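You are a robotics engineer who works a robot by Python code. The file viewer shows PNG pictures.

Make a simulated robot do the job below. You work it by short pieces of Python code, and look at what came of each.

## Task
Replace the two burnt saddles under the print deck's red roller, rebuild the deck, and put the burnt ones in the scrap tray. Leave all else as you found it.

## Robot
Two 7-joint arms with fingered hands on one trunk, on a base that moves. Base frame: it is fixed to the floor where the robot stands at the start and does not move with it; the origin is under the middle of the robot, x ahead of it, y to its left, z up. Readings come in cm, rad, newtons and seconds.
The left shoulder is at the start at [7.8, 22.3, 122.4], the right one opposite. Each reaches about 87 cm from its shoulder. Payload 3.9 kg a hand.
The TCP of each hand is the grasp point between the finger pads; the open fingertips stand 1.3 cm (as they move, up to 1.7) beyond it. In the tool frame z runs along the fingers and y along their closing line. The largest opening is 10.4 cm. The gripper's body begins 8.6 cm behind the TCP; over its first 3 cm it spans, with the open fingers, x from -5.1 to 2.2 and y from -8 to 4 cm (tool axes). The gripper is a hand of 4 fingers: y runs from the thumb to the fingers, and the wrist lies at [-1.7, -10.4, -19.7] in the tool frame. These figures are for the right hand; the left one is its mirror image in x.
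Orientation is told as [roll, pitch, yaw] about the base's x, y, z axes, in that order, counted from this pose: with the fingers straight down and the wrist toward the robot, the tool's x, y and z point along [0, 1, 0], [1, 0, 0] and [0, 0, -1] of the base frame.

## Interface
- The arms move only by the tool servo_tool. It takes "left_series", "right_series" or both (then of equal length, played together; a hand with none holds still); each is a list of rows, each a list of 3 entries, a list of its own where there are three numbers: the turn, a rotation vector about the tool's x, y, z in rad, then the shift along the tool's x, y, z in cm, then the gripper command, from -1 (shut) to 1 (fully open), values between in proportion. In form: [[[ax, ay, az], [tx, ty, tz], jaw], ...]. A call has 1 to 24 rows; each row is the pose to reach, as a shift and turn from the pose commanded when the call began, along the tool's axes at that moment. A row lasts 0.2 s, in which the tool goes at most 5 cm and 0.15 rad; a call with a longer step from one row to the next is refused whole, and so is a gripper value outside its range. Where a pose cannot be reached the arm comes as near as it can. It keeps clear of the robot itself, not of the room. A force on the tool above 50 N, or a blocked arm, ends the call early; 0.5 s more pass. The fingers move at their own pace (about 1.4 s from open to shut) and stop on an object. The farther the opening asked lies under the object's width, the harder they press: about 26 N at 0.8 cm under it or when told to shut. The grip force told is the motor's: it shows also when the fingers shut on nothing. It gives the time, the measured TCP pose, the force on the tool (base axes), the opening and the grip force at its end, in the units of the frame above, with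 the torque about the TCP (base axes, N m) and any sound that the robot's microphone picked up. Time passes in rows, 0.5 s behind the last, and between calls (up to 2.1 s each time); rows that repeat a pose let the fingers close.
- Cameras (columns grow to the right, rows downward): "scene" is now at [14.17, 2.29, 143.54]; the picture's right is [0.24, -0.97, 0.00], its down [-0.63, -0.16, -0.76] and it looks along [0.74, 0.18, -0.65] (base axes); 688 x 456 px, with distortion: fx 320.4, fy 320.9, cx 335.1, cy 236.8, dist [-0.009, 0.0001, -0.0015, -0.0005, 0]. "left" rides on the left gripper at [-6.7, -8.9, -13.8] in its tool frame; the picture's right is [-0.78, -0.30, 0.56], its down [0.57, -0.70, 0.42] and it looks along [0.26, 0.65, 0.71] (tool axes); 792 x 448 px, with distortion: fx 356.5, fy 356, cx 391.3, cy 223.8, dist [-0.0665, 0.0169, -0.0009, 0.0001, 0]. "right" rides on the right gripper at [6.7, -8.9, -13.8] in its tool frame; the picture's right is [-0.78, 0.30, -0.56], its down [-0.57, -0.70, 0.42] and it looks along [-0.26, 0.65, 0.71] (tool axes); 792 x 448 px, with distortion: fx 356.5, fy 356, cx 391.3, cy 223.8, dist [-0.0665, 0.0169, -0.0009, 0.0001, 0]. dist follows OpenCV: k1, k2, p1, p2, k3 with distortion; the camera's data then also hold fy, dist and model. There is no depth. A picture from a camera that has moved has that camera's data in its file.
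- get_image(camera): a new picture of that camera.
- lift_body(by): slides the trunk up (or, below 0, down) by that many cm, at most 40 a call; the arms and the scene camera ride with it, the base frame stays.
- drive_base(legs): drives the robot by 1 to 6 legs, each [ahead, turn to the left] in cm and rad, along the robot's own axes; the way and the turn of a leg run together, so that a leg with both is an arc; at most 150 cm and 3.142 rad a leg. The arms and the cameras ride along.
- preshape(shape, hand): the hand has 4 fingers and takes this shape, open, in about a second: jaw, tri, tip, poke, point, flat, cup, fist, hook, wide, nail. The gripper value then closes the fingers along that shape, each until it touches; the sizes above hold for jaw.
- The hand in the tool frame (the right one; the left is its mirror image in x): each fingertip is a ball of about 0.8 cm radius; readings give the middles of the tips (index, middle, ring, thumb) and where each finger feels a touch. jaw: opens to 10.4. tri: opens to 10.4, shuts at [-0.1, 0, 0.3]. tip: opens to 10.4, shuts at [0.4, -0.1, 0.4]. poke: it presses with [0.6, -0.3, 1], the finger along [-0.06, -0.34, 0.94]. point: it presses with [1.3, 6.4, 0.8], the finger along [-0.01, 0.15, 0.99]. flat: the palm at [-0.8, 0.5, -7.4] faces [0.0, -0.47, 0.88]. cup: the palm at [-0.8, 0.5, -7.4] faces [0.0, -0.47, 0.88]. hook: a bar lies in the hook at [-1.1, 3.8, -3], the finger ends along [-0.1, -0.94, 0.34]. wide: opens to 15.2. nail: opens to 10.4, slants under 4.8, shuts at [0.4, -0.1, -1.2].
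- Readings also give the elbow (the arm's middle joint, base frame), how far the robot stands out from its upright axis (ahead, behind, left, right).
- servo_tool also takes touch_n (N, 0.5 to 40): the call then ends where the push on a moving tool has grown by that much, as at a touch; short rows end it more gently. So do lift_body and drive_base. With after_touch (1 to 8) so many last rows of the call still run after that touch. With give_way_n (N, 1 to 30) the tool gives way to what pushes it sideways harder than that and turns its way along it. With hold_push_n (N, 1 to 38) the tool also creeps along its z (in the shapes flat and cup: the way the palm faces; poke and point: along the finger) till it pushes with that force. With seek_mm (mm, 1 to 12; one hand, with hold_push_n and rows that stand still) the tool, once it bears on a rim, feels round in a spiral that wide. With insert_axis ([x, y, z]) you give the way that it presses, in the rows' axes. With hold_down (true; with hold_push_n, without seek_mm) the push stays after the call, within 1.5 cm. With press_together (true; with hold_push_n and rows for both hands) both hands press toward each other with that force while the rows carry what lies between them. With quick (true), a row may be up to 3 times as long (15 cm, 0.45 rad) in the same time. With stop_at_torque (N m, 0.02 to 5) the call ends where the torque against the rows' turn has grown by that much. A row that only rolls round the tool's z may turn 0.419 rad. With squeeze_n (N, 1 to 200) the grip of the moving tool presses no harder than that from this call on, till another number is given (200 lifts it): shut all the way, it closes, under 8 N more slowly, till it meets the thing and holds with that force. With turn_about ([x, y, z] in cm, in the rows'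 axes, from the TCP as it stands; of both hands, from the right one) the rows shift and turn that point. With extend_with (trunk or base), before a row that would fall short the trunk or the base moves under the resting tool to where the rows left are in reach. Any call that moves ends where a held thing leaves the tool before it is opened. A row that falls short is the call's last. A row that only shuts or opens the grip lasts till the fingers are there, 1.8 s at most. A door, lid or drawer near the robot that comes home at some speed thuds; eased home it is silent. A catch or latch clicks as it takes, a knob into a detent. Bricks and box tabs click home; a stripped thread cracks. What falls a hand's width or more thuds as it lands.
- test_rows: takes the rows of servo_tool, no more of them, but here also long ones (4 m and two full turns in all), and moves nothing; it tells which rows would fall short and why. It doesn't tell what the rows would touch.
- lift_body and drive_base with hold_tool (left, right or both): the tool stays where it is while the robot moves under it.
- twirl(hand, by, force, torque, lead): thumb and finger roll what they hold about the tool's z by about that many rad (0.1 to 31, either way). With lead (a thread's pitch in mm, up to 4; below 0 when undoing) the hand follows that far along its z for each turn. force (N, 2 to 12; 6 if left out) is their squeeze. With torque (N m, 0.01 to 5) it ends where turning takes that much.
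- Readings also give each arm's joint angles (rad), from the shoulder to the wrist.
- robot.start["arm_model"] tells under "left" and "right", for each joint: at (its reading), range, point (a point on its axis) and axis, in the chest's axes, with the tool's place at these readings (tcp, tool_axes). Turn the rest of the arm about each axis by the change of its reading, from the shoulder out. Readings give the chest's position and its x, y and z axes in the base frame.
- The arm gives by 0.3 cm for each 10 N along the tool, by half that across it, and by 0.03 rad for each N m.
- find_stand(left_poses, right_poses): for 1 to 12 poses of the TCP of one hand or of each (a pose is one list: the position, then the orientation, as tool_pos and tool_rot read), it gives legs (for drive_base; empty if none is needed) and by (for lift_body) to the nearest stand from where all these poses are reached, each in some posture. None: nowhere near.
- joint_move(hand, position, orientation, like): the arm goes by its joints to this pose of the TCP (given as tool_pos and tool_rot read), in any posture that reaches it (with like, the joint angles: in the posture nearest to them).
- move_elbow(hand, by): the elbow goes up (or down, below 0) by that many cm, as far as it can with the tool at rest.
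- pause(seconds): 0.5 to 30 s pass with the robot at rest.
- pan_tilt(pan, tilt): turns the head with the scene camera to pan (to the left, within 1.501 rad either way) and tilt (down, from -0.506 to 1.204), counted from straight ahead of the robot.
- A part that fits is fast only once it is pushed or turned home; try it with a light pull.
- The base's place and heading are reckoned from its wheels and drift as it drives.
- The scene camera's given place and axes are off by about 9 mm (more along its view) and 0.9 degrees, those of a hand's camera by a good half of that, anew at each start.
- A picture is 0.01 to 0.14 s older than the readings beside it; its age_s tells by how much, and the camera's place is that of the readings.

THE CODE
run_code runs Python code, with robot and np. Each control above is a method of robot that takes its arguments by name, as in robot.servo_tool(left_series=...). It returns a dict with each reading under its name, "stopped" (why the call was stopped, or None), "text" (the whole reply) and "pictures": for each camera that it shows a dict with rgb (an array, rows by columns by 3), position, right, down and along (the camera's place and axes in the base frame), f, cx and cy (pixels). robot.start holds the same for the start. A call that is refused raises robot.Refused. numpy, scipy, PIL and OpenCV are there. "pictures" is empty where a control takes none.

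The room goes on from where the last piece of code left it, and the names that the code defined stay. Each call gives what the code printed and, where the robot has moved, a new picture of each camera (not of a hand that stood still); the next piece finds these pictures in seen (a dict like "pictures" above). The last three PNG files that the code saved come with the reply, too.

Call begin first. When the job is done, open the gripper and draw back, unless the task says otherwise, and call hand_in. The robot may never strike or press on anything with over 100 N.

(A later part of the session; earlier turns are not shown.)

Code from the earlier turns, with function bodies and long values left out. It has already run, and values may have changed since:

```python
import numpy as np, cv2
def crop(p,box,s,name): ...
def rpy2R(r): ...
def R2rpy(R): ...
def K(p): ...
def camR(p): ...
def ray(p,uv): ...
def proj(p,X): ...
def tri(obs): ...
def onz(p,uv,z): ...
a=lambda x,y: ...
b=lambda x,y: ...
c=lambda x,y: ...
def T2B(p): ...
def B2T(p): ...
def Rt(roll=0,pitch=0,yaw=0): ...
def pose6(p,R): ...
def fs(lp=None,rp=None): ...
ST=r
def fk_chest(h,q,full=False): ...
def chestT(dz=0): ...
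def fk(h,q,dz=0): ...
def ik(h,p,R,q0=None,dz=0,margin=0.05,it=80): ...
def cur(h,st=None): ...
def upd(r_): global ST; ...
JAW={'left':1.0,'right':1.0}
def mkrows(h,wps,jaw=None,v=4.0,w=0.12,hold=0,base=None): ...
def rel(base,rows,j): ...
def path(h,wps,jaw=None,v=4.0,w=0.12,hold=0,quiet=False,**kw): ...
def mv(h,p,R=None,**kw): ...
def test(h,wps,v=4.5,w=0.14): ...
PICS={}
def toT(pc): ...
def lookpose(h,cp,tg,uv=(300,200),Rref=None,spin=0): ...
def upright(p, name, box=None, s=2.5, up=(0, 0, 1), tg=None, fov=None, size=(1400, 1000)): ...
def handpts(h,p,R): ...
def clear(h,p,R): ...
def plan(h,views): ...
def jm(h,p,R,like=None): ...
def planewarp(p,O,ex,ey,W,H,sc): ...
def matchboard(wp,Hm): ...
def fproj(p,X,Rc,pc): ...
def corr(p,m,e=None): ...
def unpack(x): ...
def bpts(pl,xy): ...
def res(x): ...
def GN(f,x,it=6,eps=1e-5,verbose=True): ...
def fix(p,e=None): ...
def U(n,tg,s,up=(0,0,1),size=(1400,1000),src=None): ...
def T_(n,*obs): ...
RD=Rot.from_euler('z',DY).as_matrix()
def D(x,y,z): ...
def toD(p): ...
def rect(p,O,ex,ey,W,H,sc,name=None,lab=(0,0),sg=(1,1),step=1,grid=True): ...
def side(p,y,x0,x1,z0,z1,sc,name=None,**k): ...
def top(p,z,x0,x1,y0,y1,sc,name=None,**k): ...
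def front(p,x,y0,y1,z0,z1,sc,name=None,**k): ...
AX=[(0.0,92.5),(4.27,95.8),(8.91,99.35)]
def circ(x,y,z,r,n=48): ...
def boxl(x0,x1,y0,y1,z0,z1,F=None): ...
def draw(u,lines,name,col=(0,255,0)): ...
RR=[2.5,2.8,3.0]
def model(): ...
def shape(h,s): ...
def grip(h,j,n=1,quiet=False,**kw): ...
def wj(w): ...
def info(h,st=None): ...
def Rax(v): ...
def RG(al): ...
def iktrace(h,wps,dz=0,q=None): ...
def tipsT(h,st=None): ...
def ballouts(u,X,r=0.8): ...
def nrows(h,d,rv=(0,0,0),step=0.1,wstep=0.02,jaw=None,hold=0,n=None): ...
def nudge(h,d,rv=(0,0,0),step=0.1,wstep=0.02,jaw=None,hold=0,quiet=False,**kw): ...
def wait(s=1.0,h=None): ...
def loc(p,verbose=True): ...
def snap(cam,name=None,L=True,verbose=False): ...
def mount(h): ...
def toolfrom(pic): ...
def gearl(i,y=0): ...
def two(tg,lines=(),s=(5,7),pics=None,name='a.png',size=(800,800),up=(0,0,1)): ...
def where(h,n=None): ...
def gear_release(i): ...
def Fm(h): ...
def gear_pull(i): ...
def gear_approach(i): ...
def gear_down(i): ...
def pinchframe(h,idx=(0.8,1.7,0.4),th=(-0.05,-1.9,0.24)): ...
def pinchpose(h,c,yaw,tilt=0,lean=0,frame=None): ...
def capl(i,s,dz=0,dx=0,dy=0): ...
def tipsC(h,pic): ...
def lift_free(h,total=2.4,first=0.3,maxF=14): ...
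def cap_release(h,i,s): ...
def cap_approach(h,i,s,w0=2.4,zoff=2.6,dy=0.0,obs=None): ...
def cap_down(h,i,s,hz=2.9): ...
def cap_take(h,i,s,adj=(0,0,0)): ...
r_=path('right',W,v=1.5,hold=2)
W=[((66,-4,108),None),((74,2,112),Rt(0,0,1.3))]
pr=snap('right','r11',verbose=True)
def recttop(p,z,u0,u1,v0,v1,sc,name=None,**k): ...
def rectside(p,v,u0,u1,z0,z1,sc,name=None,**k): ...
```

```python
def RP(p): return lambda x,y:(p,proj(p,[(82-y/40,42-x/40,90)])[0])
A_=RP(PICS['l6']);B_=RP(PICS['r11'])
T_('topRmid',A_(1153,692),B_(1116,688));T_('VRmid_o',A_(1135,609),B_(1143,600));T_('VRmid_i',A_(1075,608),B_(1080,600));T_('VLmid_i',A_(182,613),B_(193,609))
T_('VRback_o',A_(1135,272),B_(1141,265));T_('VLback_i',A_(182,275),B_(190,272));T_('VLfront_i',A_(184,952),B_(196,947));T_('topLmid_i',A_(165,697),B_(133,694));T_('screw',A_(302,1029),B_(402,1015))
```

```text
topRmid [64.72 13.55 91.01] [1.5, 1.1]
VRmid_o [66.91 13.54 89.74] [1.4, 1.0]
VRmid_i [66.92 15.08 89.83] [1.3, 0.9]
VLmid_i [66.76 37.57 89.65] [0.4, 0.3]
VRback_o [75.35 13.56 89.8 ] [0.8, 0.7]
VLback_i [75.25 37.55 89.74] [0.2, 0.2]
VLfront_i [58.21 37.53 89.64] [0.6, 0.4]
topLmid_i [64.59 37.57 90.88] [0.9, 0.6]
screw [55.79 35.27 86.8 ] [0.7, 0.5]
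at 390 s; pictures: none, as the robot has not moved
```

```python
RK=lambda k,y=0,z=90.6: np.array([[58.3,66.83,75.3][k]-0.005*y,26.3+y,z])
pO,RO=lookpose('right',D(3,-40,108),D(7,-9,100),(230,220),spin=-0.3); print(pO,R2rpy(RO),clear('right',pO,RO))
W=[((76,-20,116),Rt(0,0,0.9)),(pO+[0,-2,8],RO),(pO,RO)]
path('right',W,v=3.5); print(B2T(ST['right_elbow']),ST['right_joint angles'])
shape('left','jaw'); grip('left',wj(5.7),n=3)
RO3=RD@Rt(0,-0.34,0); pG3=D(8.31,-0.7,101.05)
W=[((78,12,114),Rt(-0.1,-0.35,-0.1)),(pG3+[0,0,10],RO3),(pG3-RO3[:,2]*2.5,RO3)]
test('left',W); path('left',W,v=3,hold=2); print(B2T(ST['left_elbow']),ST['left_joint angles'])
pl_=where('left'); pr=snap('right',verbose=True); X=tipsC('left',pl_); print(toD(X))
def rolll(i,c=None,ys=(9,-9)):
    x,z=AX[i] if c is None else c; return [circ(x,y,z,RR[i]) for y in ys]
two(D(8.9,0,102),lambda u:rolll(2)+ballouts(u,X),s=(8,3.5))
```

```text
[ 81.62 -37.44  99.52] [ 0.83 -0.48  0.64] 6.0
   >> right hand out of reach, approached as far as the arm can: row 17 (row 17: the arm is stretched; short by 1.9 cm and 0.0 rad)
[right t=393.4] T=[ 81.27 -38.4  103.94] D=[ 10.91 -27.93 103.94] rpy=[0.831, -0.481, 0.638] F=[-0.2 -0.1 -0.2] M=[-0.02 -0.03  0.03] w=2.99 gf=0.0 stop=None
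[ 51.42 -39.54 119.5 ] [0.857, 0.745, 0.323, 0.445, 1.635, -1.852, -0.929]
left jaw [[-1.27, 5.72, 0.42], [1.17, 5.22, 0.4], [3.38, 5.22, 0.21], [0.04, -5.87, 0.15]] 9.9
[left t=396.3] T=[ 77.96  19.03 108.91] D=[  8.09  29.52 108.91] rpy=[-0.607, -0.434, -0.551] F=[ 0.3 -0.7 -0.9] Fm=[ 0.17  0.08 -0.12] M=[-0.    0.02 -0.04] w=5.69 gf=0.0 stop=None
   tips [[-1.02, 3.62, 0.41], [1.11, 3.59, 0.36], [3.3, 3.63, -0.04], [-0.02, -3.61, 0.19]]
every row is in reach
left fingertips at the last pose, as now bent (base frame): [[81.4, 10.7, 104.1], [80.8, 12.7, 104.1], [80.1, 14.8, 104.5], [74.5, 9.7, 101.8]]
[left t=400.4] T=[ 77.6  -11.15 103.09] D=[  7.47  -0.65 103.09] rpy=[0.001, -0.338, 0.009] F=[ 0.3 -0.3 -0.2] Fm=[-0.09 -0.02 -0.46] M=[0.   0.   0.01] w=5.71 gf=0.1 stop=None
[ 52.22  23.04 110.28] [0.819, 0.23, -1.175, 1.728, -0.136, -1.578, 1.403]
   cam* D=[  7.48  -0.71 103.1 ] rpy=[0.0, -0.339, 0.009]
  loc right: n=68 rms=0.12 shift=[-0.09  0.06  0.1 ] rot=[0.0001, 0.0003, 0.002]
[[ 11.03  -1.73 103.91]
 [ 10.98   0.4  103.95]
 [ 10.88   2.59 104.34]
 [  4.13  -0.73 101.72]]
at 400 s; pictures: scene, right, left, a.png
```

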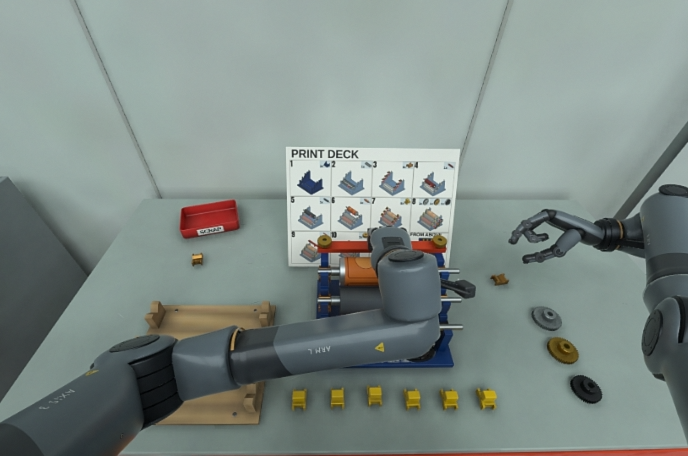

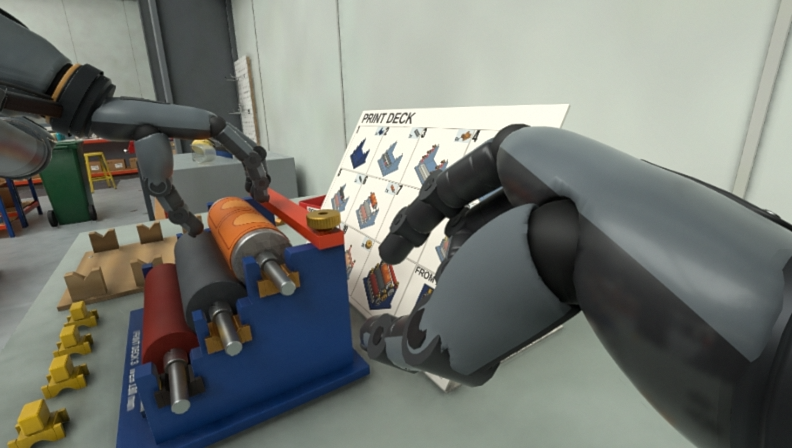

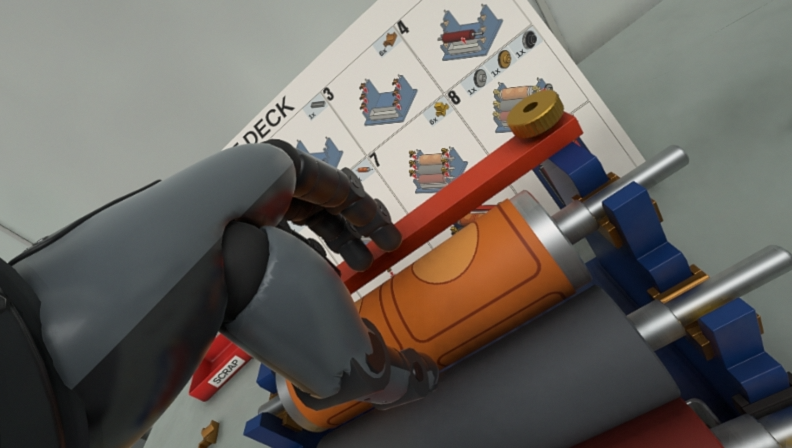

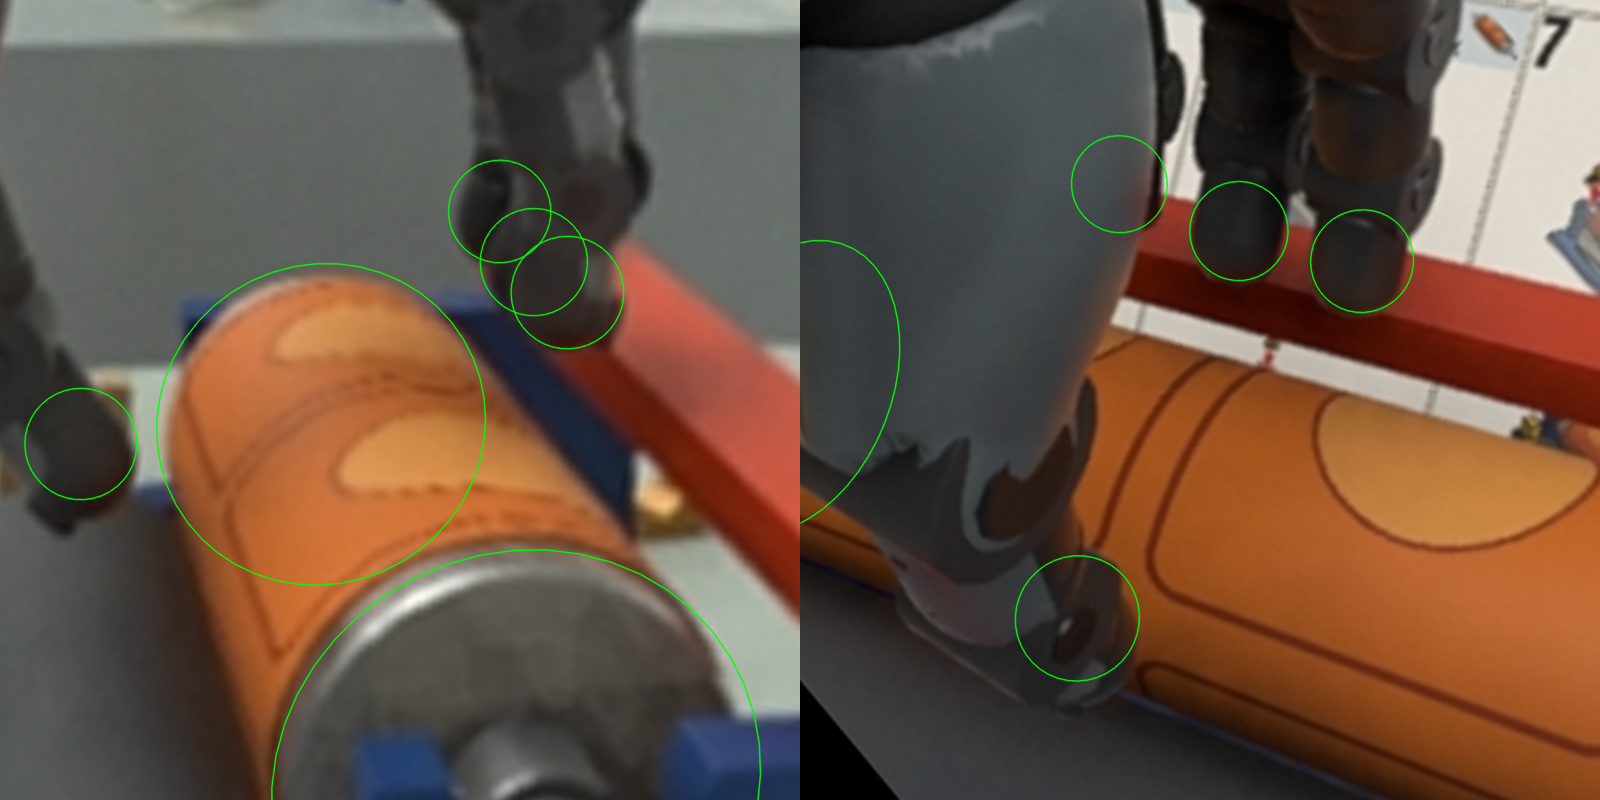

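```python
zt=RD.T@RO3[:,2]
nudge('left',zt*1.4,step=0.25,touch_n=3)
nudge('left',zt*1.4,step=0.08,touch_n=3); wait(0.6,'left')
def touchD(h,pic=None):
    p,R=cur(h) if pic is None else toolfrom(pic); T=ST.get(h+'_touch') or []
    print('touch',[None if t is None else toD(p+R@np.array(t)).round(2).tolist() for t in T])
pl_=where('left'); pr=snap('right'); X=tipsC('left',pl_); print(toD(X)); touchD('left',pl_)
two(D(8.9,0,101),lambda u:ballouts(u,X),s=(8,3.5))
```

```text
[left t=402.1] T=[ 78.15 -11.44 101.85] D=[  8.01  -0.95 101.85] rpy=[0.001, -0.338, 0.009] F=[ 0.6 -0.3 -0.1] M=[ 0.01 -0.05  0.04] w=5.71 gf=0.0 stop=None
   >> stopped in row 12 (left hand): the force on the tool changed by as much as was asked; the commanded pose now lies on the row's line, as far along as the tool got
[left t=405.1] T=[ 78.22 -11.2  101.3 ] D=[  8.08  -0.71 101.3 ] rpy=[-0.001, -0.34, 0.012] F=[-1.  -0.  -0.1] M=[-0.01 -0.03  0.01] w=5.72 gf=0.0 stop=stopped in row 12 (left hand): the force on the tool changed by as much as was asked; the commanded pose now lies on the row's line, as far along as the tool got
[left t=405.7] T=[ 78.19 -11.21 101.31] D=[  8.05  -0.72 101.31] rpy=[-0.001, -0.34, 0.012] F=[-2.8  0.8  0. ] Fm=[-2.11  0.4   0.51] M=[-0.01 -0.06  0.02] w=5.74 gf=0.1 stop=None
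   cam* D=[  8.15  -0.85 101.3 ] rpy=[-0.0, -0.34, 0.01]
[[ 11.7   -1.87 102.12]
 [ 11.66   0.26 102.16]
 [ 11.56   2.45 102.55]
 [  4.81  -0.88  99.92]]
touch [None, [12.53, 0.26, 102.24], None, None]
at 406 s; pictures: scene, left, a.png
```

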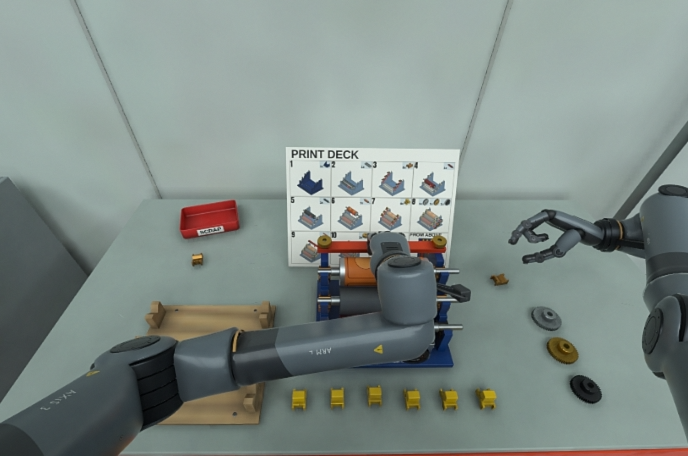

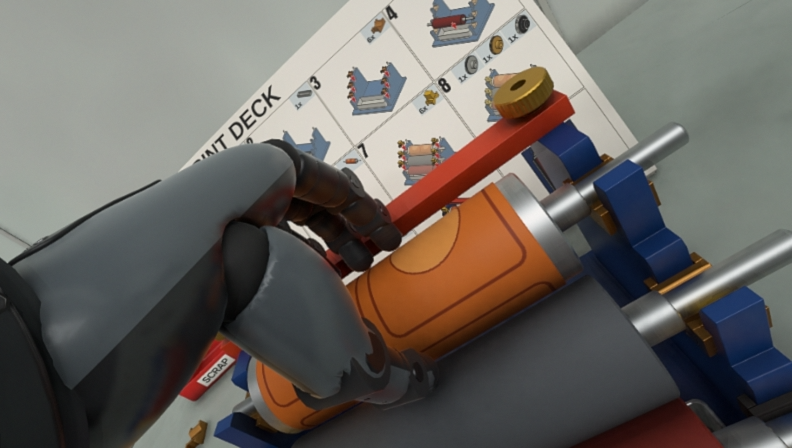

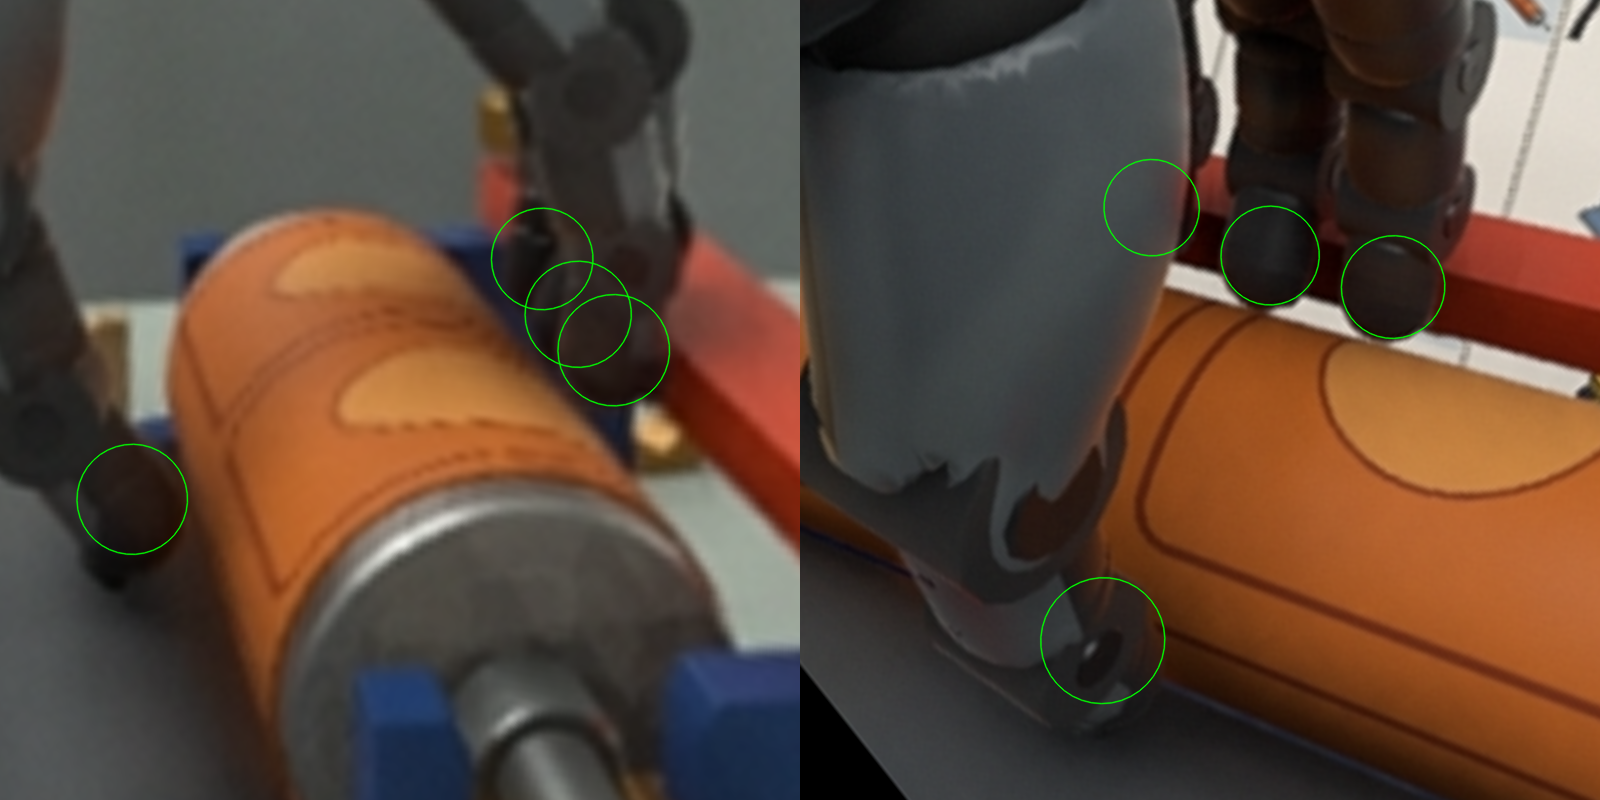

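```python
grip('left',wj(5.2),n=2)
nudge('left',(0.08,0,-0.42),rv=(0,0.025,0),step=0.06,touch_n=3.5,hold=3)
pl_=where('left'); X=tipsC('left',pl_); print(toD(X)); touchD('left',pl_)
grip('left',-1,n=6,squeeze_n=200)
pl_=where('left','o_grip'); X=tipsC('left',pl_); print(toD(X)); touchD('left',pl_)
for k in range(3):
    nudge('left',(0,0,0.25),step=0.06,hold=4); print(ST['left_fingertips'])
pl_=where('left','o_lift'); pr=snap('right'); X=tipsC('left',pl_); print(toD(X)); touchD('left',pl_)
two(D(8.9,-6,100),[circ(8.91,-15.75,99.35,.6),circ(8.91,-9,99.35,2.9)],s=(5,3.5))
```

```text
[left t=406.8] T=[ 78.44 -11.24 101.26] D=[  8.3   -0.76 101.26] rpy=[0.001, -0.339, 0.007] F=[-0.2  0.6  0.6] Fm=[-0.63 -0.18  0.22] M=[-0.01  0.01  0.01] w=5.21 gf=0.1 stop=None
   tips [[-0.98, 3.44, 0.45], [1.11, 3.37, 0.38], [3.22, 3.43, -0.06], [0.07, -3.5, 0.21]]
   >> stopped in row 7 (left hand): the force on the tool changed by as much as was asked; the commanded pose now lies on the row's line, as far along as the tool got
[left t=408.7] T=[ 78.4  -11.21 101.25] D=[  8.27  -0.72 101.25] rpy=[0.002, -0.328, 0.01] F=[-0.8 -0.3  1.3] M=[ 0.03 -0.08  0.  ] w=5.17 gf=0.0 stop=stopped in row 7 (left hand): the force on the tool changed by as much as was asked; the commanded pose now lies on the row's line, as far along as the tool got
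   cam* D=[  8.23  -0.83 101.26] rpy=[0.001, -0.327, 0.01]
[[ 11.63  -1.8  101.94]
 [ 11.54   0.29 101.98]
 [ 11.45   2.4  102.42]
 [  4.98  -0.76  99.94]]
touch [[11.0, -1.9, 101.42], [12.19, 0.3, 102.04], None, None]
[left t=410.4] T=[ 78.43 -11.23 101.27] D=[  8.29  -0.74 101.27] rpy=[0.001, -0.326, 0.01] F=[-0.5  0.2  2.4] Fm=[-0.42  0.21  2.36] M=[ 0.02 -0.05  0.01] w=4.48 gf=16.7 stop=None
   tips [[-1.0, 3.07, 0.28], [1.1, 3.25, 0.42], [3.22, 3.02, -0.02], [-0.02, -3.12, 0.36]]
   cam* D=[  8.25  -0.84 101.27] rpy=[0.001, -0.325, 0.01]
[[ 11.25  -1.84 101.99]
 [ 11.47   0.26 101.92]
 [ 11.11   2.38 102.26]
 [  5.41  -0.87  99.94]]
touch [[10.88, -1.86, 101.54], [10.92, 0.33, 101.53], [10.74, 2.31, 101.69], [6.07, -0.83, 99.99]]
[left t=412.3] T=[ 78.5  -11.25 101.35] D=[  8.36  -0.76 101.35] rpy=[0.001, -0.325, 0.01] F=[-0.8  0.3 -1.8] Fm=[-0.13  0.21 -1.29] M=[ 0.01 -0.01  0.  ] w=4.45 gf=16.6 stop=None
[[-1.0, 3.07, 0.28], [1.1, 3.13, 0.29], [3.22, 3.02, -0.02], [-0.02, -3.12, 0.36]]
[left t=414.5] T=[ 78.28 -11.25 101.94] D=[  8.14  -0.76 101.94] rpy=[-0.001, -0.328, 0.007] F=[-2.2  1.3  3.3] Fm=[-1.87  0.32  3.02] M=[-0.02 -0.03 -0.02] w=4.0 gf=5.2 stop=None
[[-0.89, 2.68, 0.44], [1.12, 2.79, 0.42], [3.24, 2.58, -0.01], [0.03, -2.83, 0.16]]
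[left t=416.5] T=[ 78.28 -11.36 101.87] D=[  8.14  -0.86 101.87] rpy=[0.001, -0.324, 0.009] F=[-3.6  0.3  2.6] Fm=[-2.31  0.21  2.33] M=[-0.01  0.04 -0.02] w=3.88 gf=5.4 stop=None
[[-0.89, 2.68, 0.44], [1.12, 2.79, 0.42], [3.22, 2.52, 0.03], [-0.06, -2.84, 0.3]]
   cam* D=[  8.16  -0.88 101.95] rpy=[0.0, -0.325, 0.008]
[[ 10.84  -1.77 102.39]
 [ 10.94   0.24 102.44]
 [ 10.56   2.34 102.73]
 [  5.57  -0.94 100.76]]
touch [[10.4, -1.71, 101.89], [10.6, 0.18, 101.91], None, [6.2, -0.91, 100.57]]
at 416 s; pictures: scene, left, a.png
```

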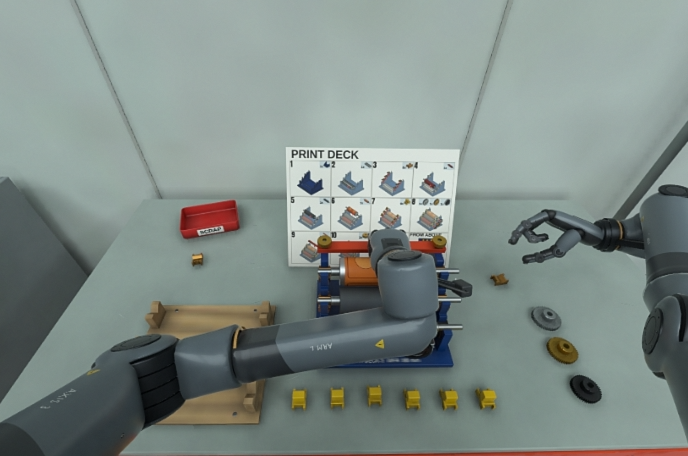

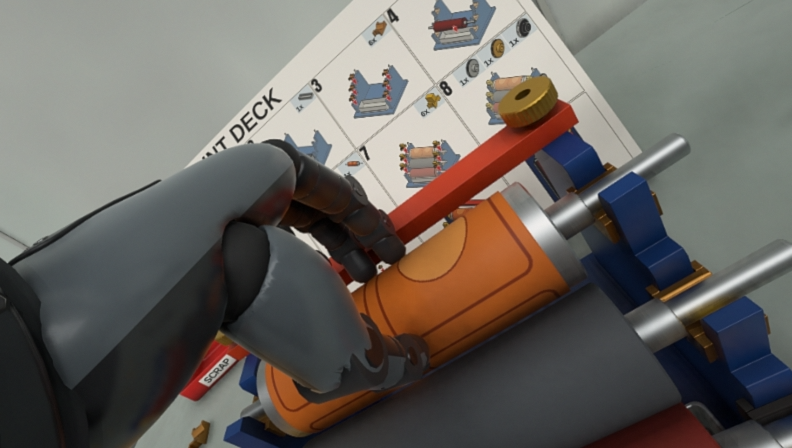

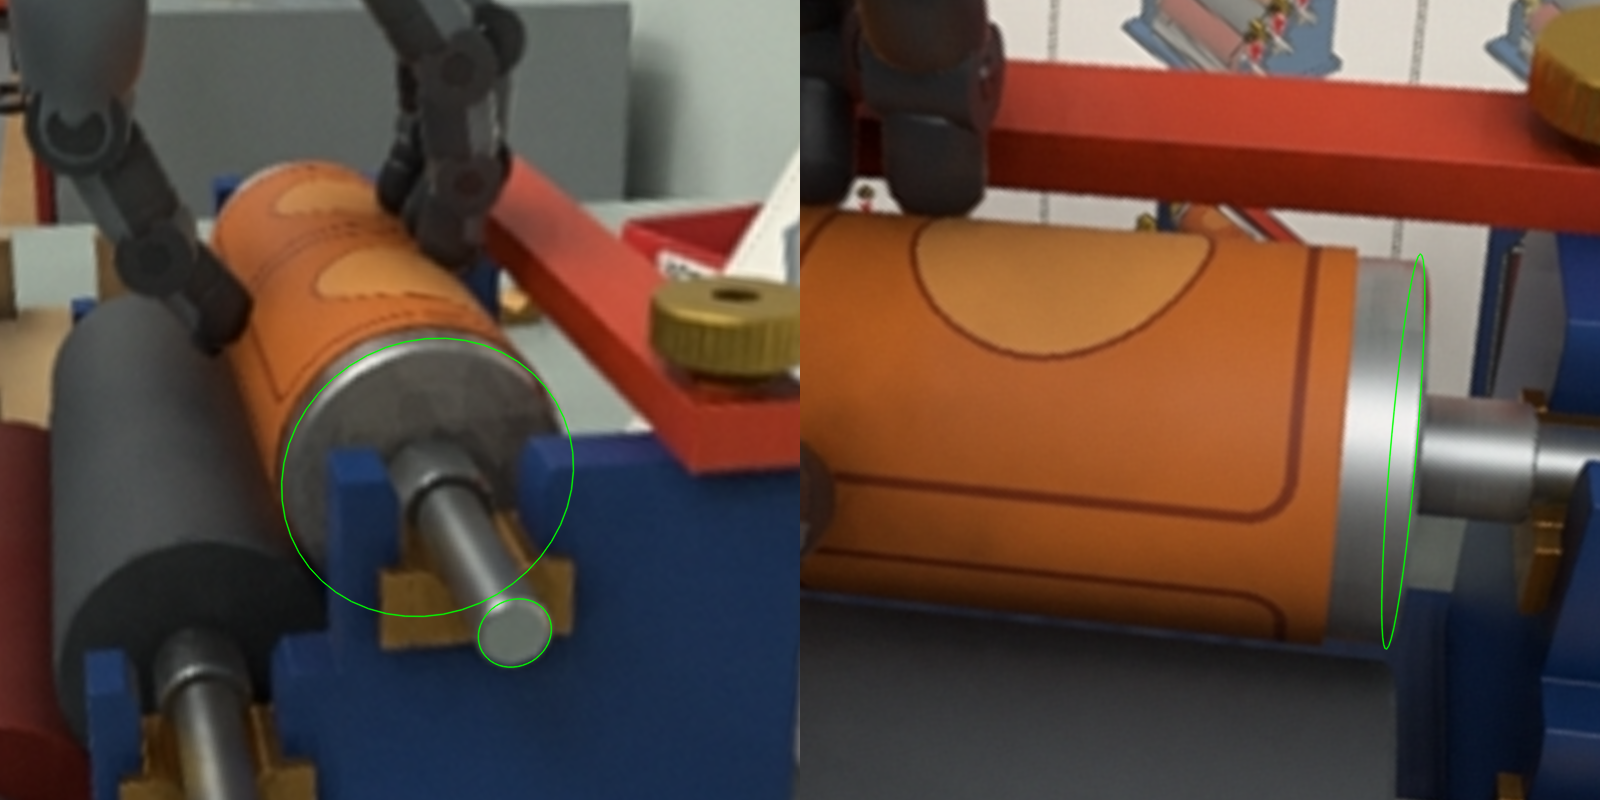

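```python
grip('left',wj(5.2),n=2,quiet=True)
nudge('left',(-1.5,0,3),step=0.6,quiet=True)
mv('left',D(4,2,114),RD@Rt(0,-0.34,0),jaw=wj(7.6))
mv('right',D(6,-27,106),None)
shape('right','tri'); grip('right',wj(2.6),n=2,quiet=True)
W=[(D(6,-26,106),RG(0.6)),(D(8.91,-21,101),RG(1.2)),(D(8.81,-18.5,99.45),RG(1.2))]
test('right',W); path('right',W,v=3,hold=2); print(B2T(ST['right_elbow']),ST['right_joint angles'])
pr=where('right'); pl_=snap('left',verbose=True); X=tipsC('right',pr); print(toD(X))
two(D(8.9,-16,99.4),lambda u:[circ(8.91,-15.75,99.35,.6)]+ballouts(u,X[[0,1,3]]),s=(5,6))
```

```text
[left t=420.5] T=[ 74.19  -8.33 113.93] D=[  4.08   2.2  113.93] rpy=[-0.001, -0.334, 0.007] F=[ 0.2 -0.2  0.4] M=[-0.01  0.03  0.03] w=7.7 gf=0.1 stop=None
[right t=421.7] T=[ 76.26 -37.48 105.82] D=[  5.9  -26.97 105.82] rpy=[0.827, -0.478, 0.638] F=[-0.4  0.2  0.5] M=[ 0.02  0.01 -0.01] w=2.99 gf=0.1 stop=None
right tri [[1.23, 5.75, 0.33], [-1.11, 5.5, 0.52], [-2.99, -0.67, -5.36], [0.03, -5.85, 0.3]] 9.97
every row is in reach
right fingertips at the last pose, as now bent (base frame): [[85.6, -5.1, 98.0], [83.8, -5.6, 97.2], [82.8, -11.9, 99.1], [83.3, -5.8, 101.6]]
[right t=428.7] T=[ 79.36 -28.81  99.67] D=[  9.07 -18.33  99.67] rpy=[1.574, 1.198, 0.013] F=[-0.1  0.3 -0.3] Fm=[ 0.27  0.21 -0.06] M=[-0.01  0.    0.01] w=2.6 gf=0.1 stop=None
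[ 39.81 -40.14 108.53] [0.288, 0.684, 0.087, 1.426, 1.606, -1.55, 1.391]
   cam* D=[  9.08 -18.39  99.48] rpy=[1.576, 1.196, 0.014]
  loc left: n=79 rms=0.07 shift=[-0.   -0.01 -0.01] rot=[0.003, -0.0002, 0.0001]
[[ 10.76 -17.95  97.83]
 [  8.74 -18.01  97.21]
 [  6.06 -23.75  99.  ]
 [  8.26 -18.15 101.48]]
at 429 s; pictures: scene, right, left, a.png
```

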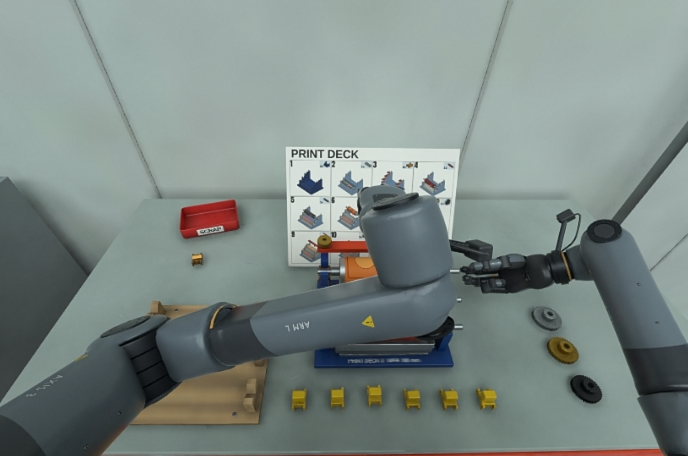

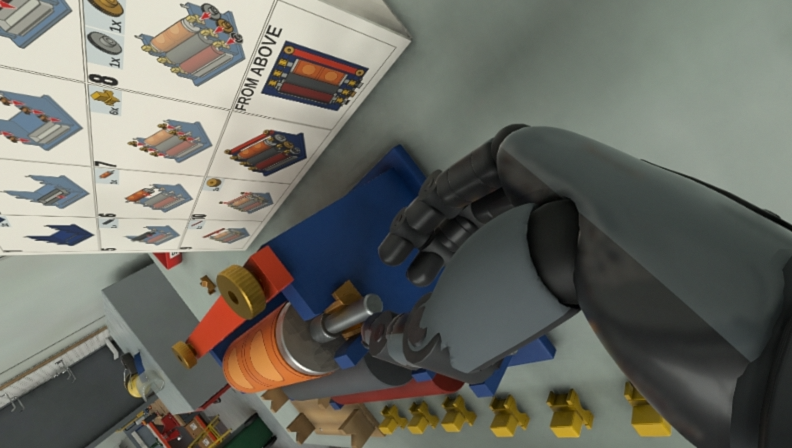

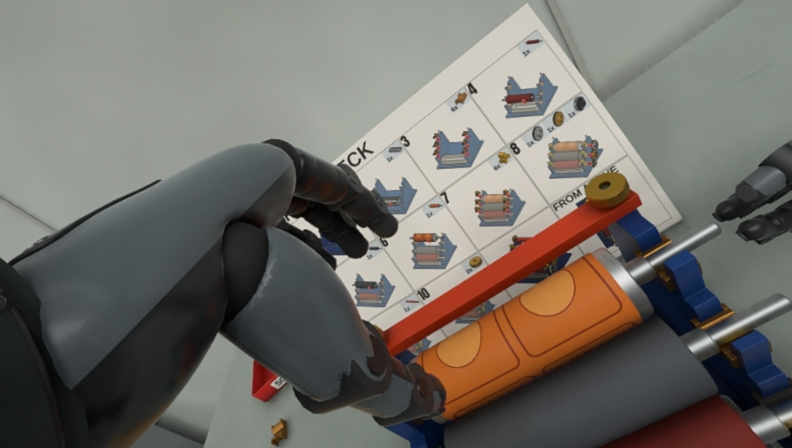

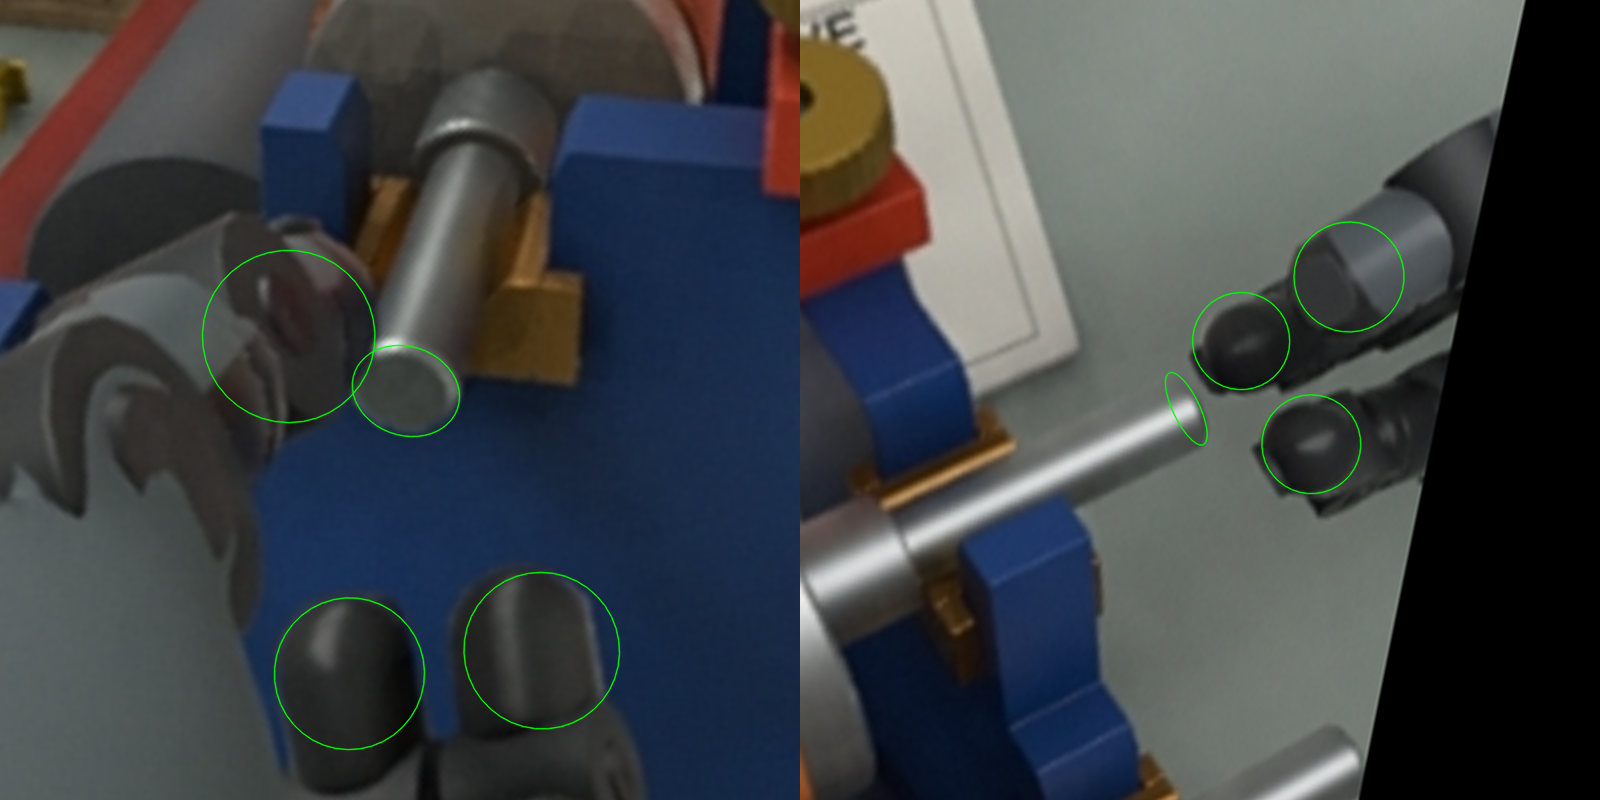

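```python
nudge('right',(-0.07,3.45,0),step=0.35,touch_n=3,hold=2)
grip('right',-1,n=6,squeeze_n=22); pr=where('right'); touchD('right',pr)
PIV=np.array([8.91,13.2,98.75])
def tiltstep(h,a0,a1,step=0.008,hold=3,**kw):
    # turn the hand with the roller about the left saddle's outer edge
    p,R=cur(h); piv=R.T@(D(*PIV)-p)
    n=max(1,int(np.ceil(abs(a1-a0)/step))); ax=R.T@RD[:,0]
    rows=[[(-ax*(a1-a0)*i/n).tolist(),[0,0,0],float(JAW[h])] for i in range(1,n+1)]; rows+=[rows[-1]]*hold
    upd(robot.servo_tool(**{h+'_series':rows},turn_about=piv.tolist(),**kw)); info(h)
tiltstep('right',0,0.012,step=0.003); print(ST['right_fingertips'])
tiltstep('right',0.012,0.03,step=0.003); print(ST['right_fingertips'])
pr=where('right'); pl_=snap('left'); touchD('right',pr)
two(D(8.9,-14,99.8),[circ(8.91,-15.75,99.35,.6)],s=(5,6))
```

```text
[right t=431.3] T=[ 79.22 -25.44  99.63] D=[  8.97 -14.96  99.63] rpy=[1.574, 1.196, 0.013] F=[-0.1  0.2 -0.7] Fm=[-0.1   0.36 -0.15] M=[0.02 0.02 0.01] w=2.6 gf=0.0 stop=None
[right t=433.7] T=[ 79.15 -25.48  99.69] D=[  8.89 -14.99  99.69] rpy=[1.575, 1.196, 0.011] F=[-0.2  1.4  2.1] Fm=[-0.    0.39  0.74] M=[-0.01 -0.01 -0.01] w=0.23 gf=22.1 stop=None
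   tips [[0.88, 0.9, 0.4], [-1.16, 0.57, 0.36], [-3.02, -0.62, -6.24], [0.01, -1.02, 0.17]]
   cam* D=[  8.95 -15.    99.52] rpy=[1.573, 1.195, 0.011]
touch [[9.53, -14.55, 99.08], [8.5, -14.7, 98.95], None, [8.81, -14.81, 99.83]]
[right t=435.2] T=[ 79.13 -25.37  99.69] D=[  8.88 -14.88  99.69] rpy=[1.546, 1.194, -0.013] F=[-2.6  2.  -3.3] Fm=[-1.15  2.11 -3.07] M=[-0.05  0.   -0.03] w=0.21 gf=21.6 stop=None
[[0.88, 0.9, 0.4], [-1.16, 0.57, 0.36], [-2.99, -0.43, -6.35], [-0.01, -0.88, 0.17]]
[right t=437.1] T=[ 79.23 -25.32 100.17] D=[  8.97 -14.84 100.17] rpy=[1.487, 1.199, -0.073] F=[-0.2  1.2 -7.2] Fm=[ 0.34  0.74 -5.74] M=[-0.06 -0.02  0.  ] w=0.19 gf=22.2 stop=None
[[0.85, 0.96, 0.39], [-1.04, 0.59, 0.33], [-2.99, -0.43, -6.35], [0.01, -0.82, 0.28]]
   cam* D=[  9.02 -14.99 100.13] rpy=[1.486, 1.2, -0.073]
touch [[9.66, -14.61, 99.65], [8.47, -14.71, 99.43], None, [8.9, -14.77, 100.41]]
at 437 s; pictures: scene, right, a.png
```

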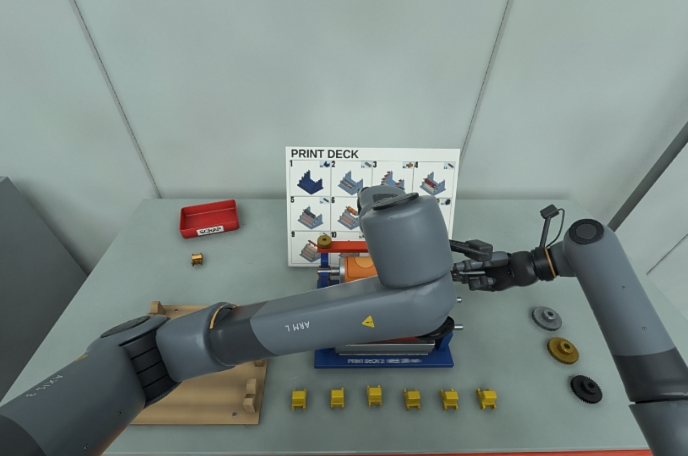

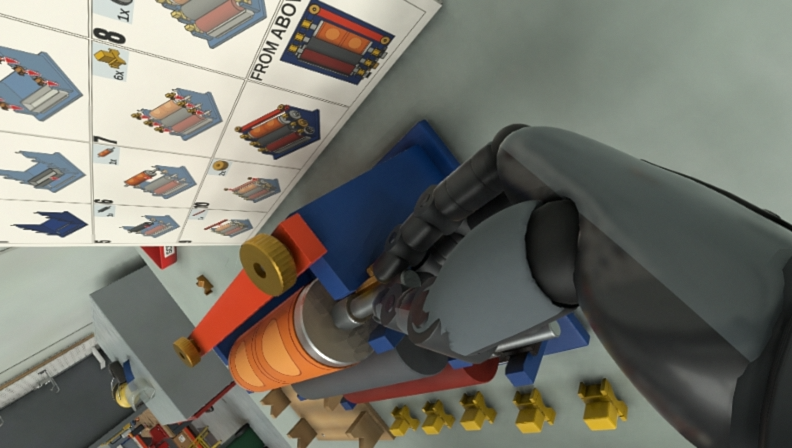

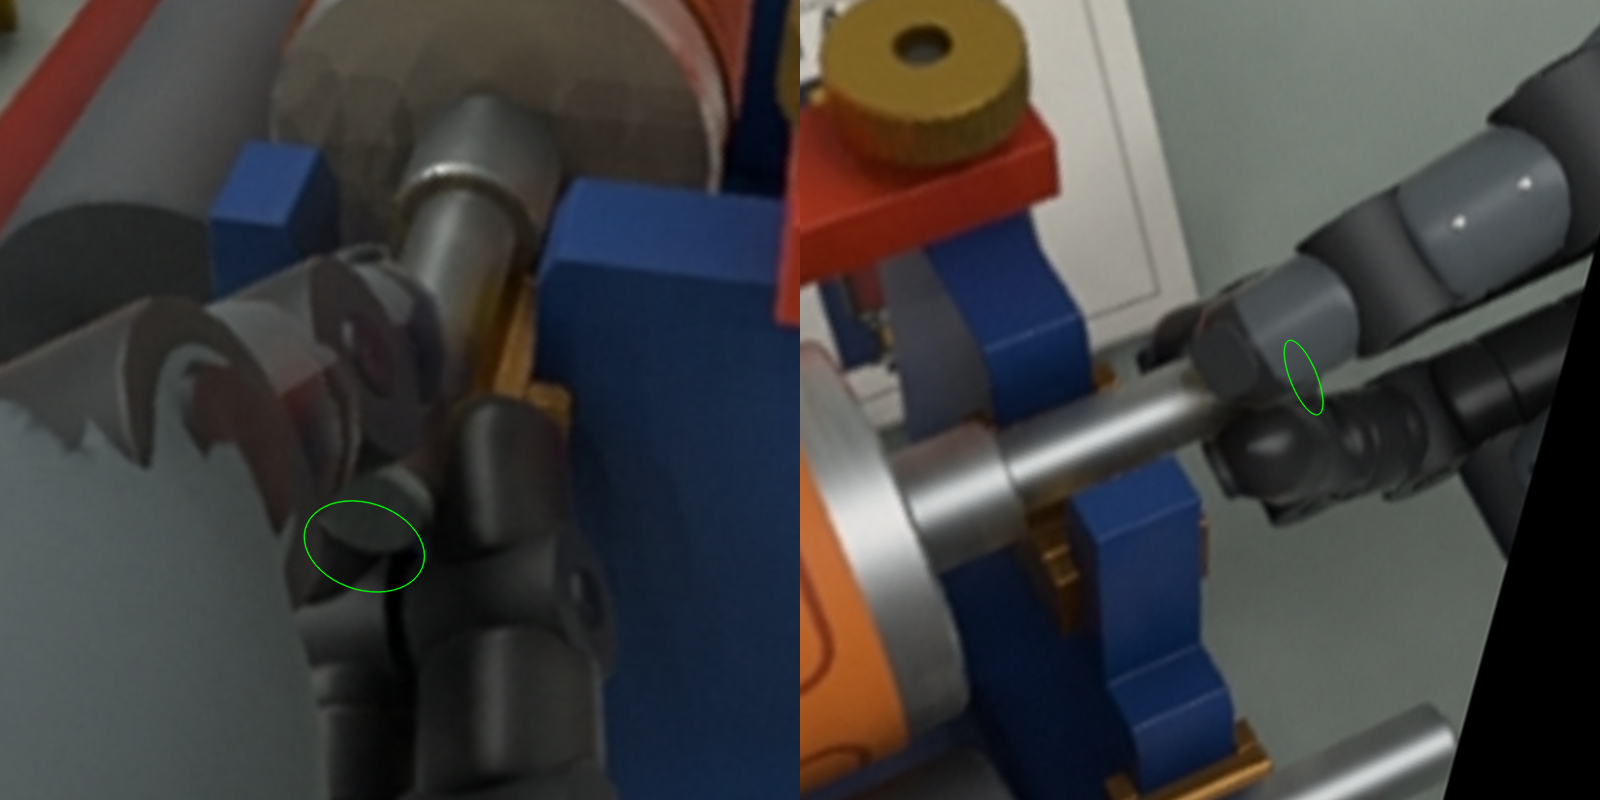

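```python
grip('right',-1,n=2,squeeze_n=15)
tiltstep('right',0.03,0.11,step=0.005,touch_n=8); print(ST['right_fingertips'])
tiltstep('right',0.11,0.2,step=0.005,touch_n=8); print(ST['right_fingertips'])
pr=where('right'); pl_=snap('left',verbose=True); touchD('right',pr)
def rollpose(a,dy=0):
    Rr=Rax([-a,0,0]); return lambda x,y,z: D(*(PIV+Rr@(np.array([8.91+x,y+dy,99.35+z])-PIV)))
def rolwire(F,r,rim=None):
    L=[]
    for y,r_ in((9,rim or r),(-9,rim or r),(8,r),(-8,r),(10.7,.9),(-10.7,.9),(13.4,.6),(-15.7,.6)):
        L.append(np.array([F(r_*np.cos(t),y,r_*np.sin(t)) for t in np.linspace(0,2*np.pi,48)]))
    return L
two(D(8.9,-3,102),rolwire(rollpose(0.19),3.0,2.85),s=(2.5,2.2),size=(900,800))
```

```text
[right t=437.9] T=[ 79.23 -25.33 100.16] D=[  8.98 -14.85 100.16] rpy=[1.487, 1.199, -0.072] F=[-0.1  1.  -6. ] Fm=[-0.15  0.86 -5.82] M=[-0.05 -0.02  0.02] w=0.24 gf=14.9 stop=None
   tips [[0.85, 0.96, 0.39], [-1.06, 0.69, 0.3], [-2.99, -0.43, -6.35], [-0.06, -0.92, 0.24]]
[right t=442.5] T=[ 79.14 -25.23 102.7 ] D=[  8.88 -14.75 102.7 ] rpy=[1.265, 1.186, -0.278] F=[-0.   1.7 -6.3] Fm=[-0.01  1.35 -6.07] M=[-0.04  0.    0.02] w=0.16 gf=15.2 stop=None
[[0.85, 0.96, 0.39], [-1.1, 0.71, 0.31], [-2.99, -0.43, -6.35], [-0.06, -0.92, 0.24]]
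[right t=446.9] T=[ 79.07 -24.87 104.98] D=[  8.81 -14.38 104.98] rpy=[1.072, 1.15, -0.46] F=[-0.2 -0.  -6.5] Fm=[ 0.34  0.52 -6.17] M=[-0.04  0.01  0.02] w=0.2 gf=14.6 stop=None
[[0.85, 0.96, 0.39], [-1.1, 0.71, 0.31], [-2.99, -0.43, -6.35], [-0.06, -0.92, 0.24]]
   cam* D=[  8.88 -14.42 104.94] rpy=[1.07, 1.15, -0.46]
  loc left: n=80 rms=0.08 shift=[0.02 0.05 0.04] rot=[-0.0004, 0.0008, -0.0007]
touch [[9.54, -14.13, 104.45], [8.5, -14.14, 104.22], None, [8.73, -14.19, 105.19]]
at 447 s; pictures: scene, right, a.png
```

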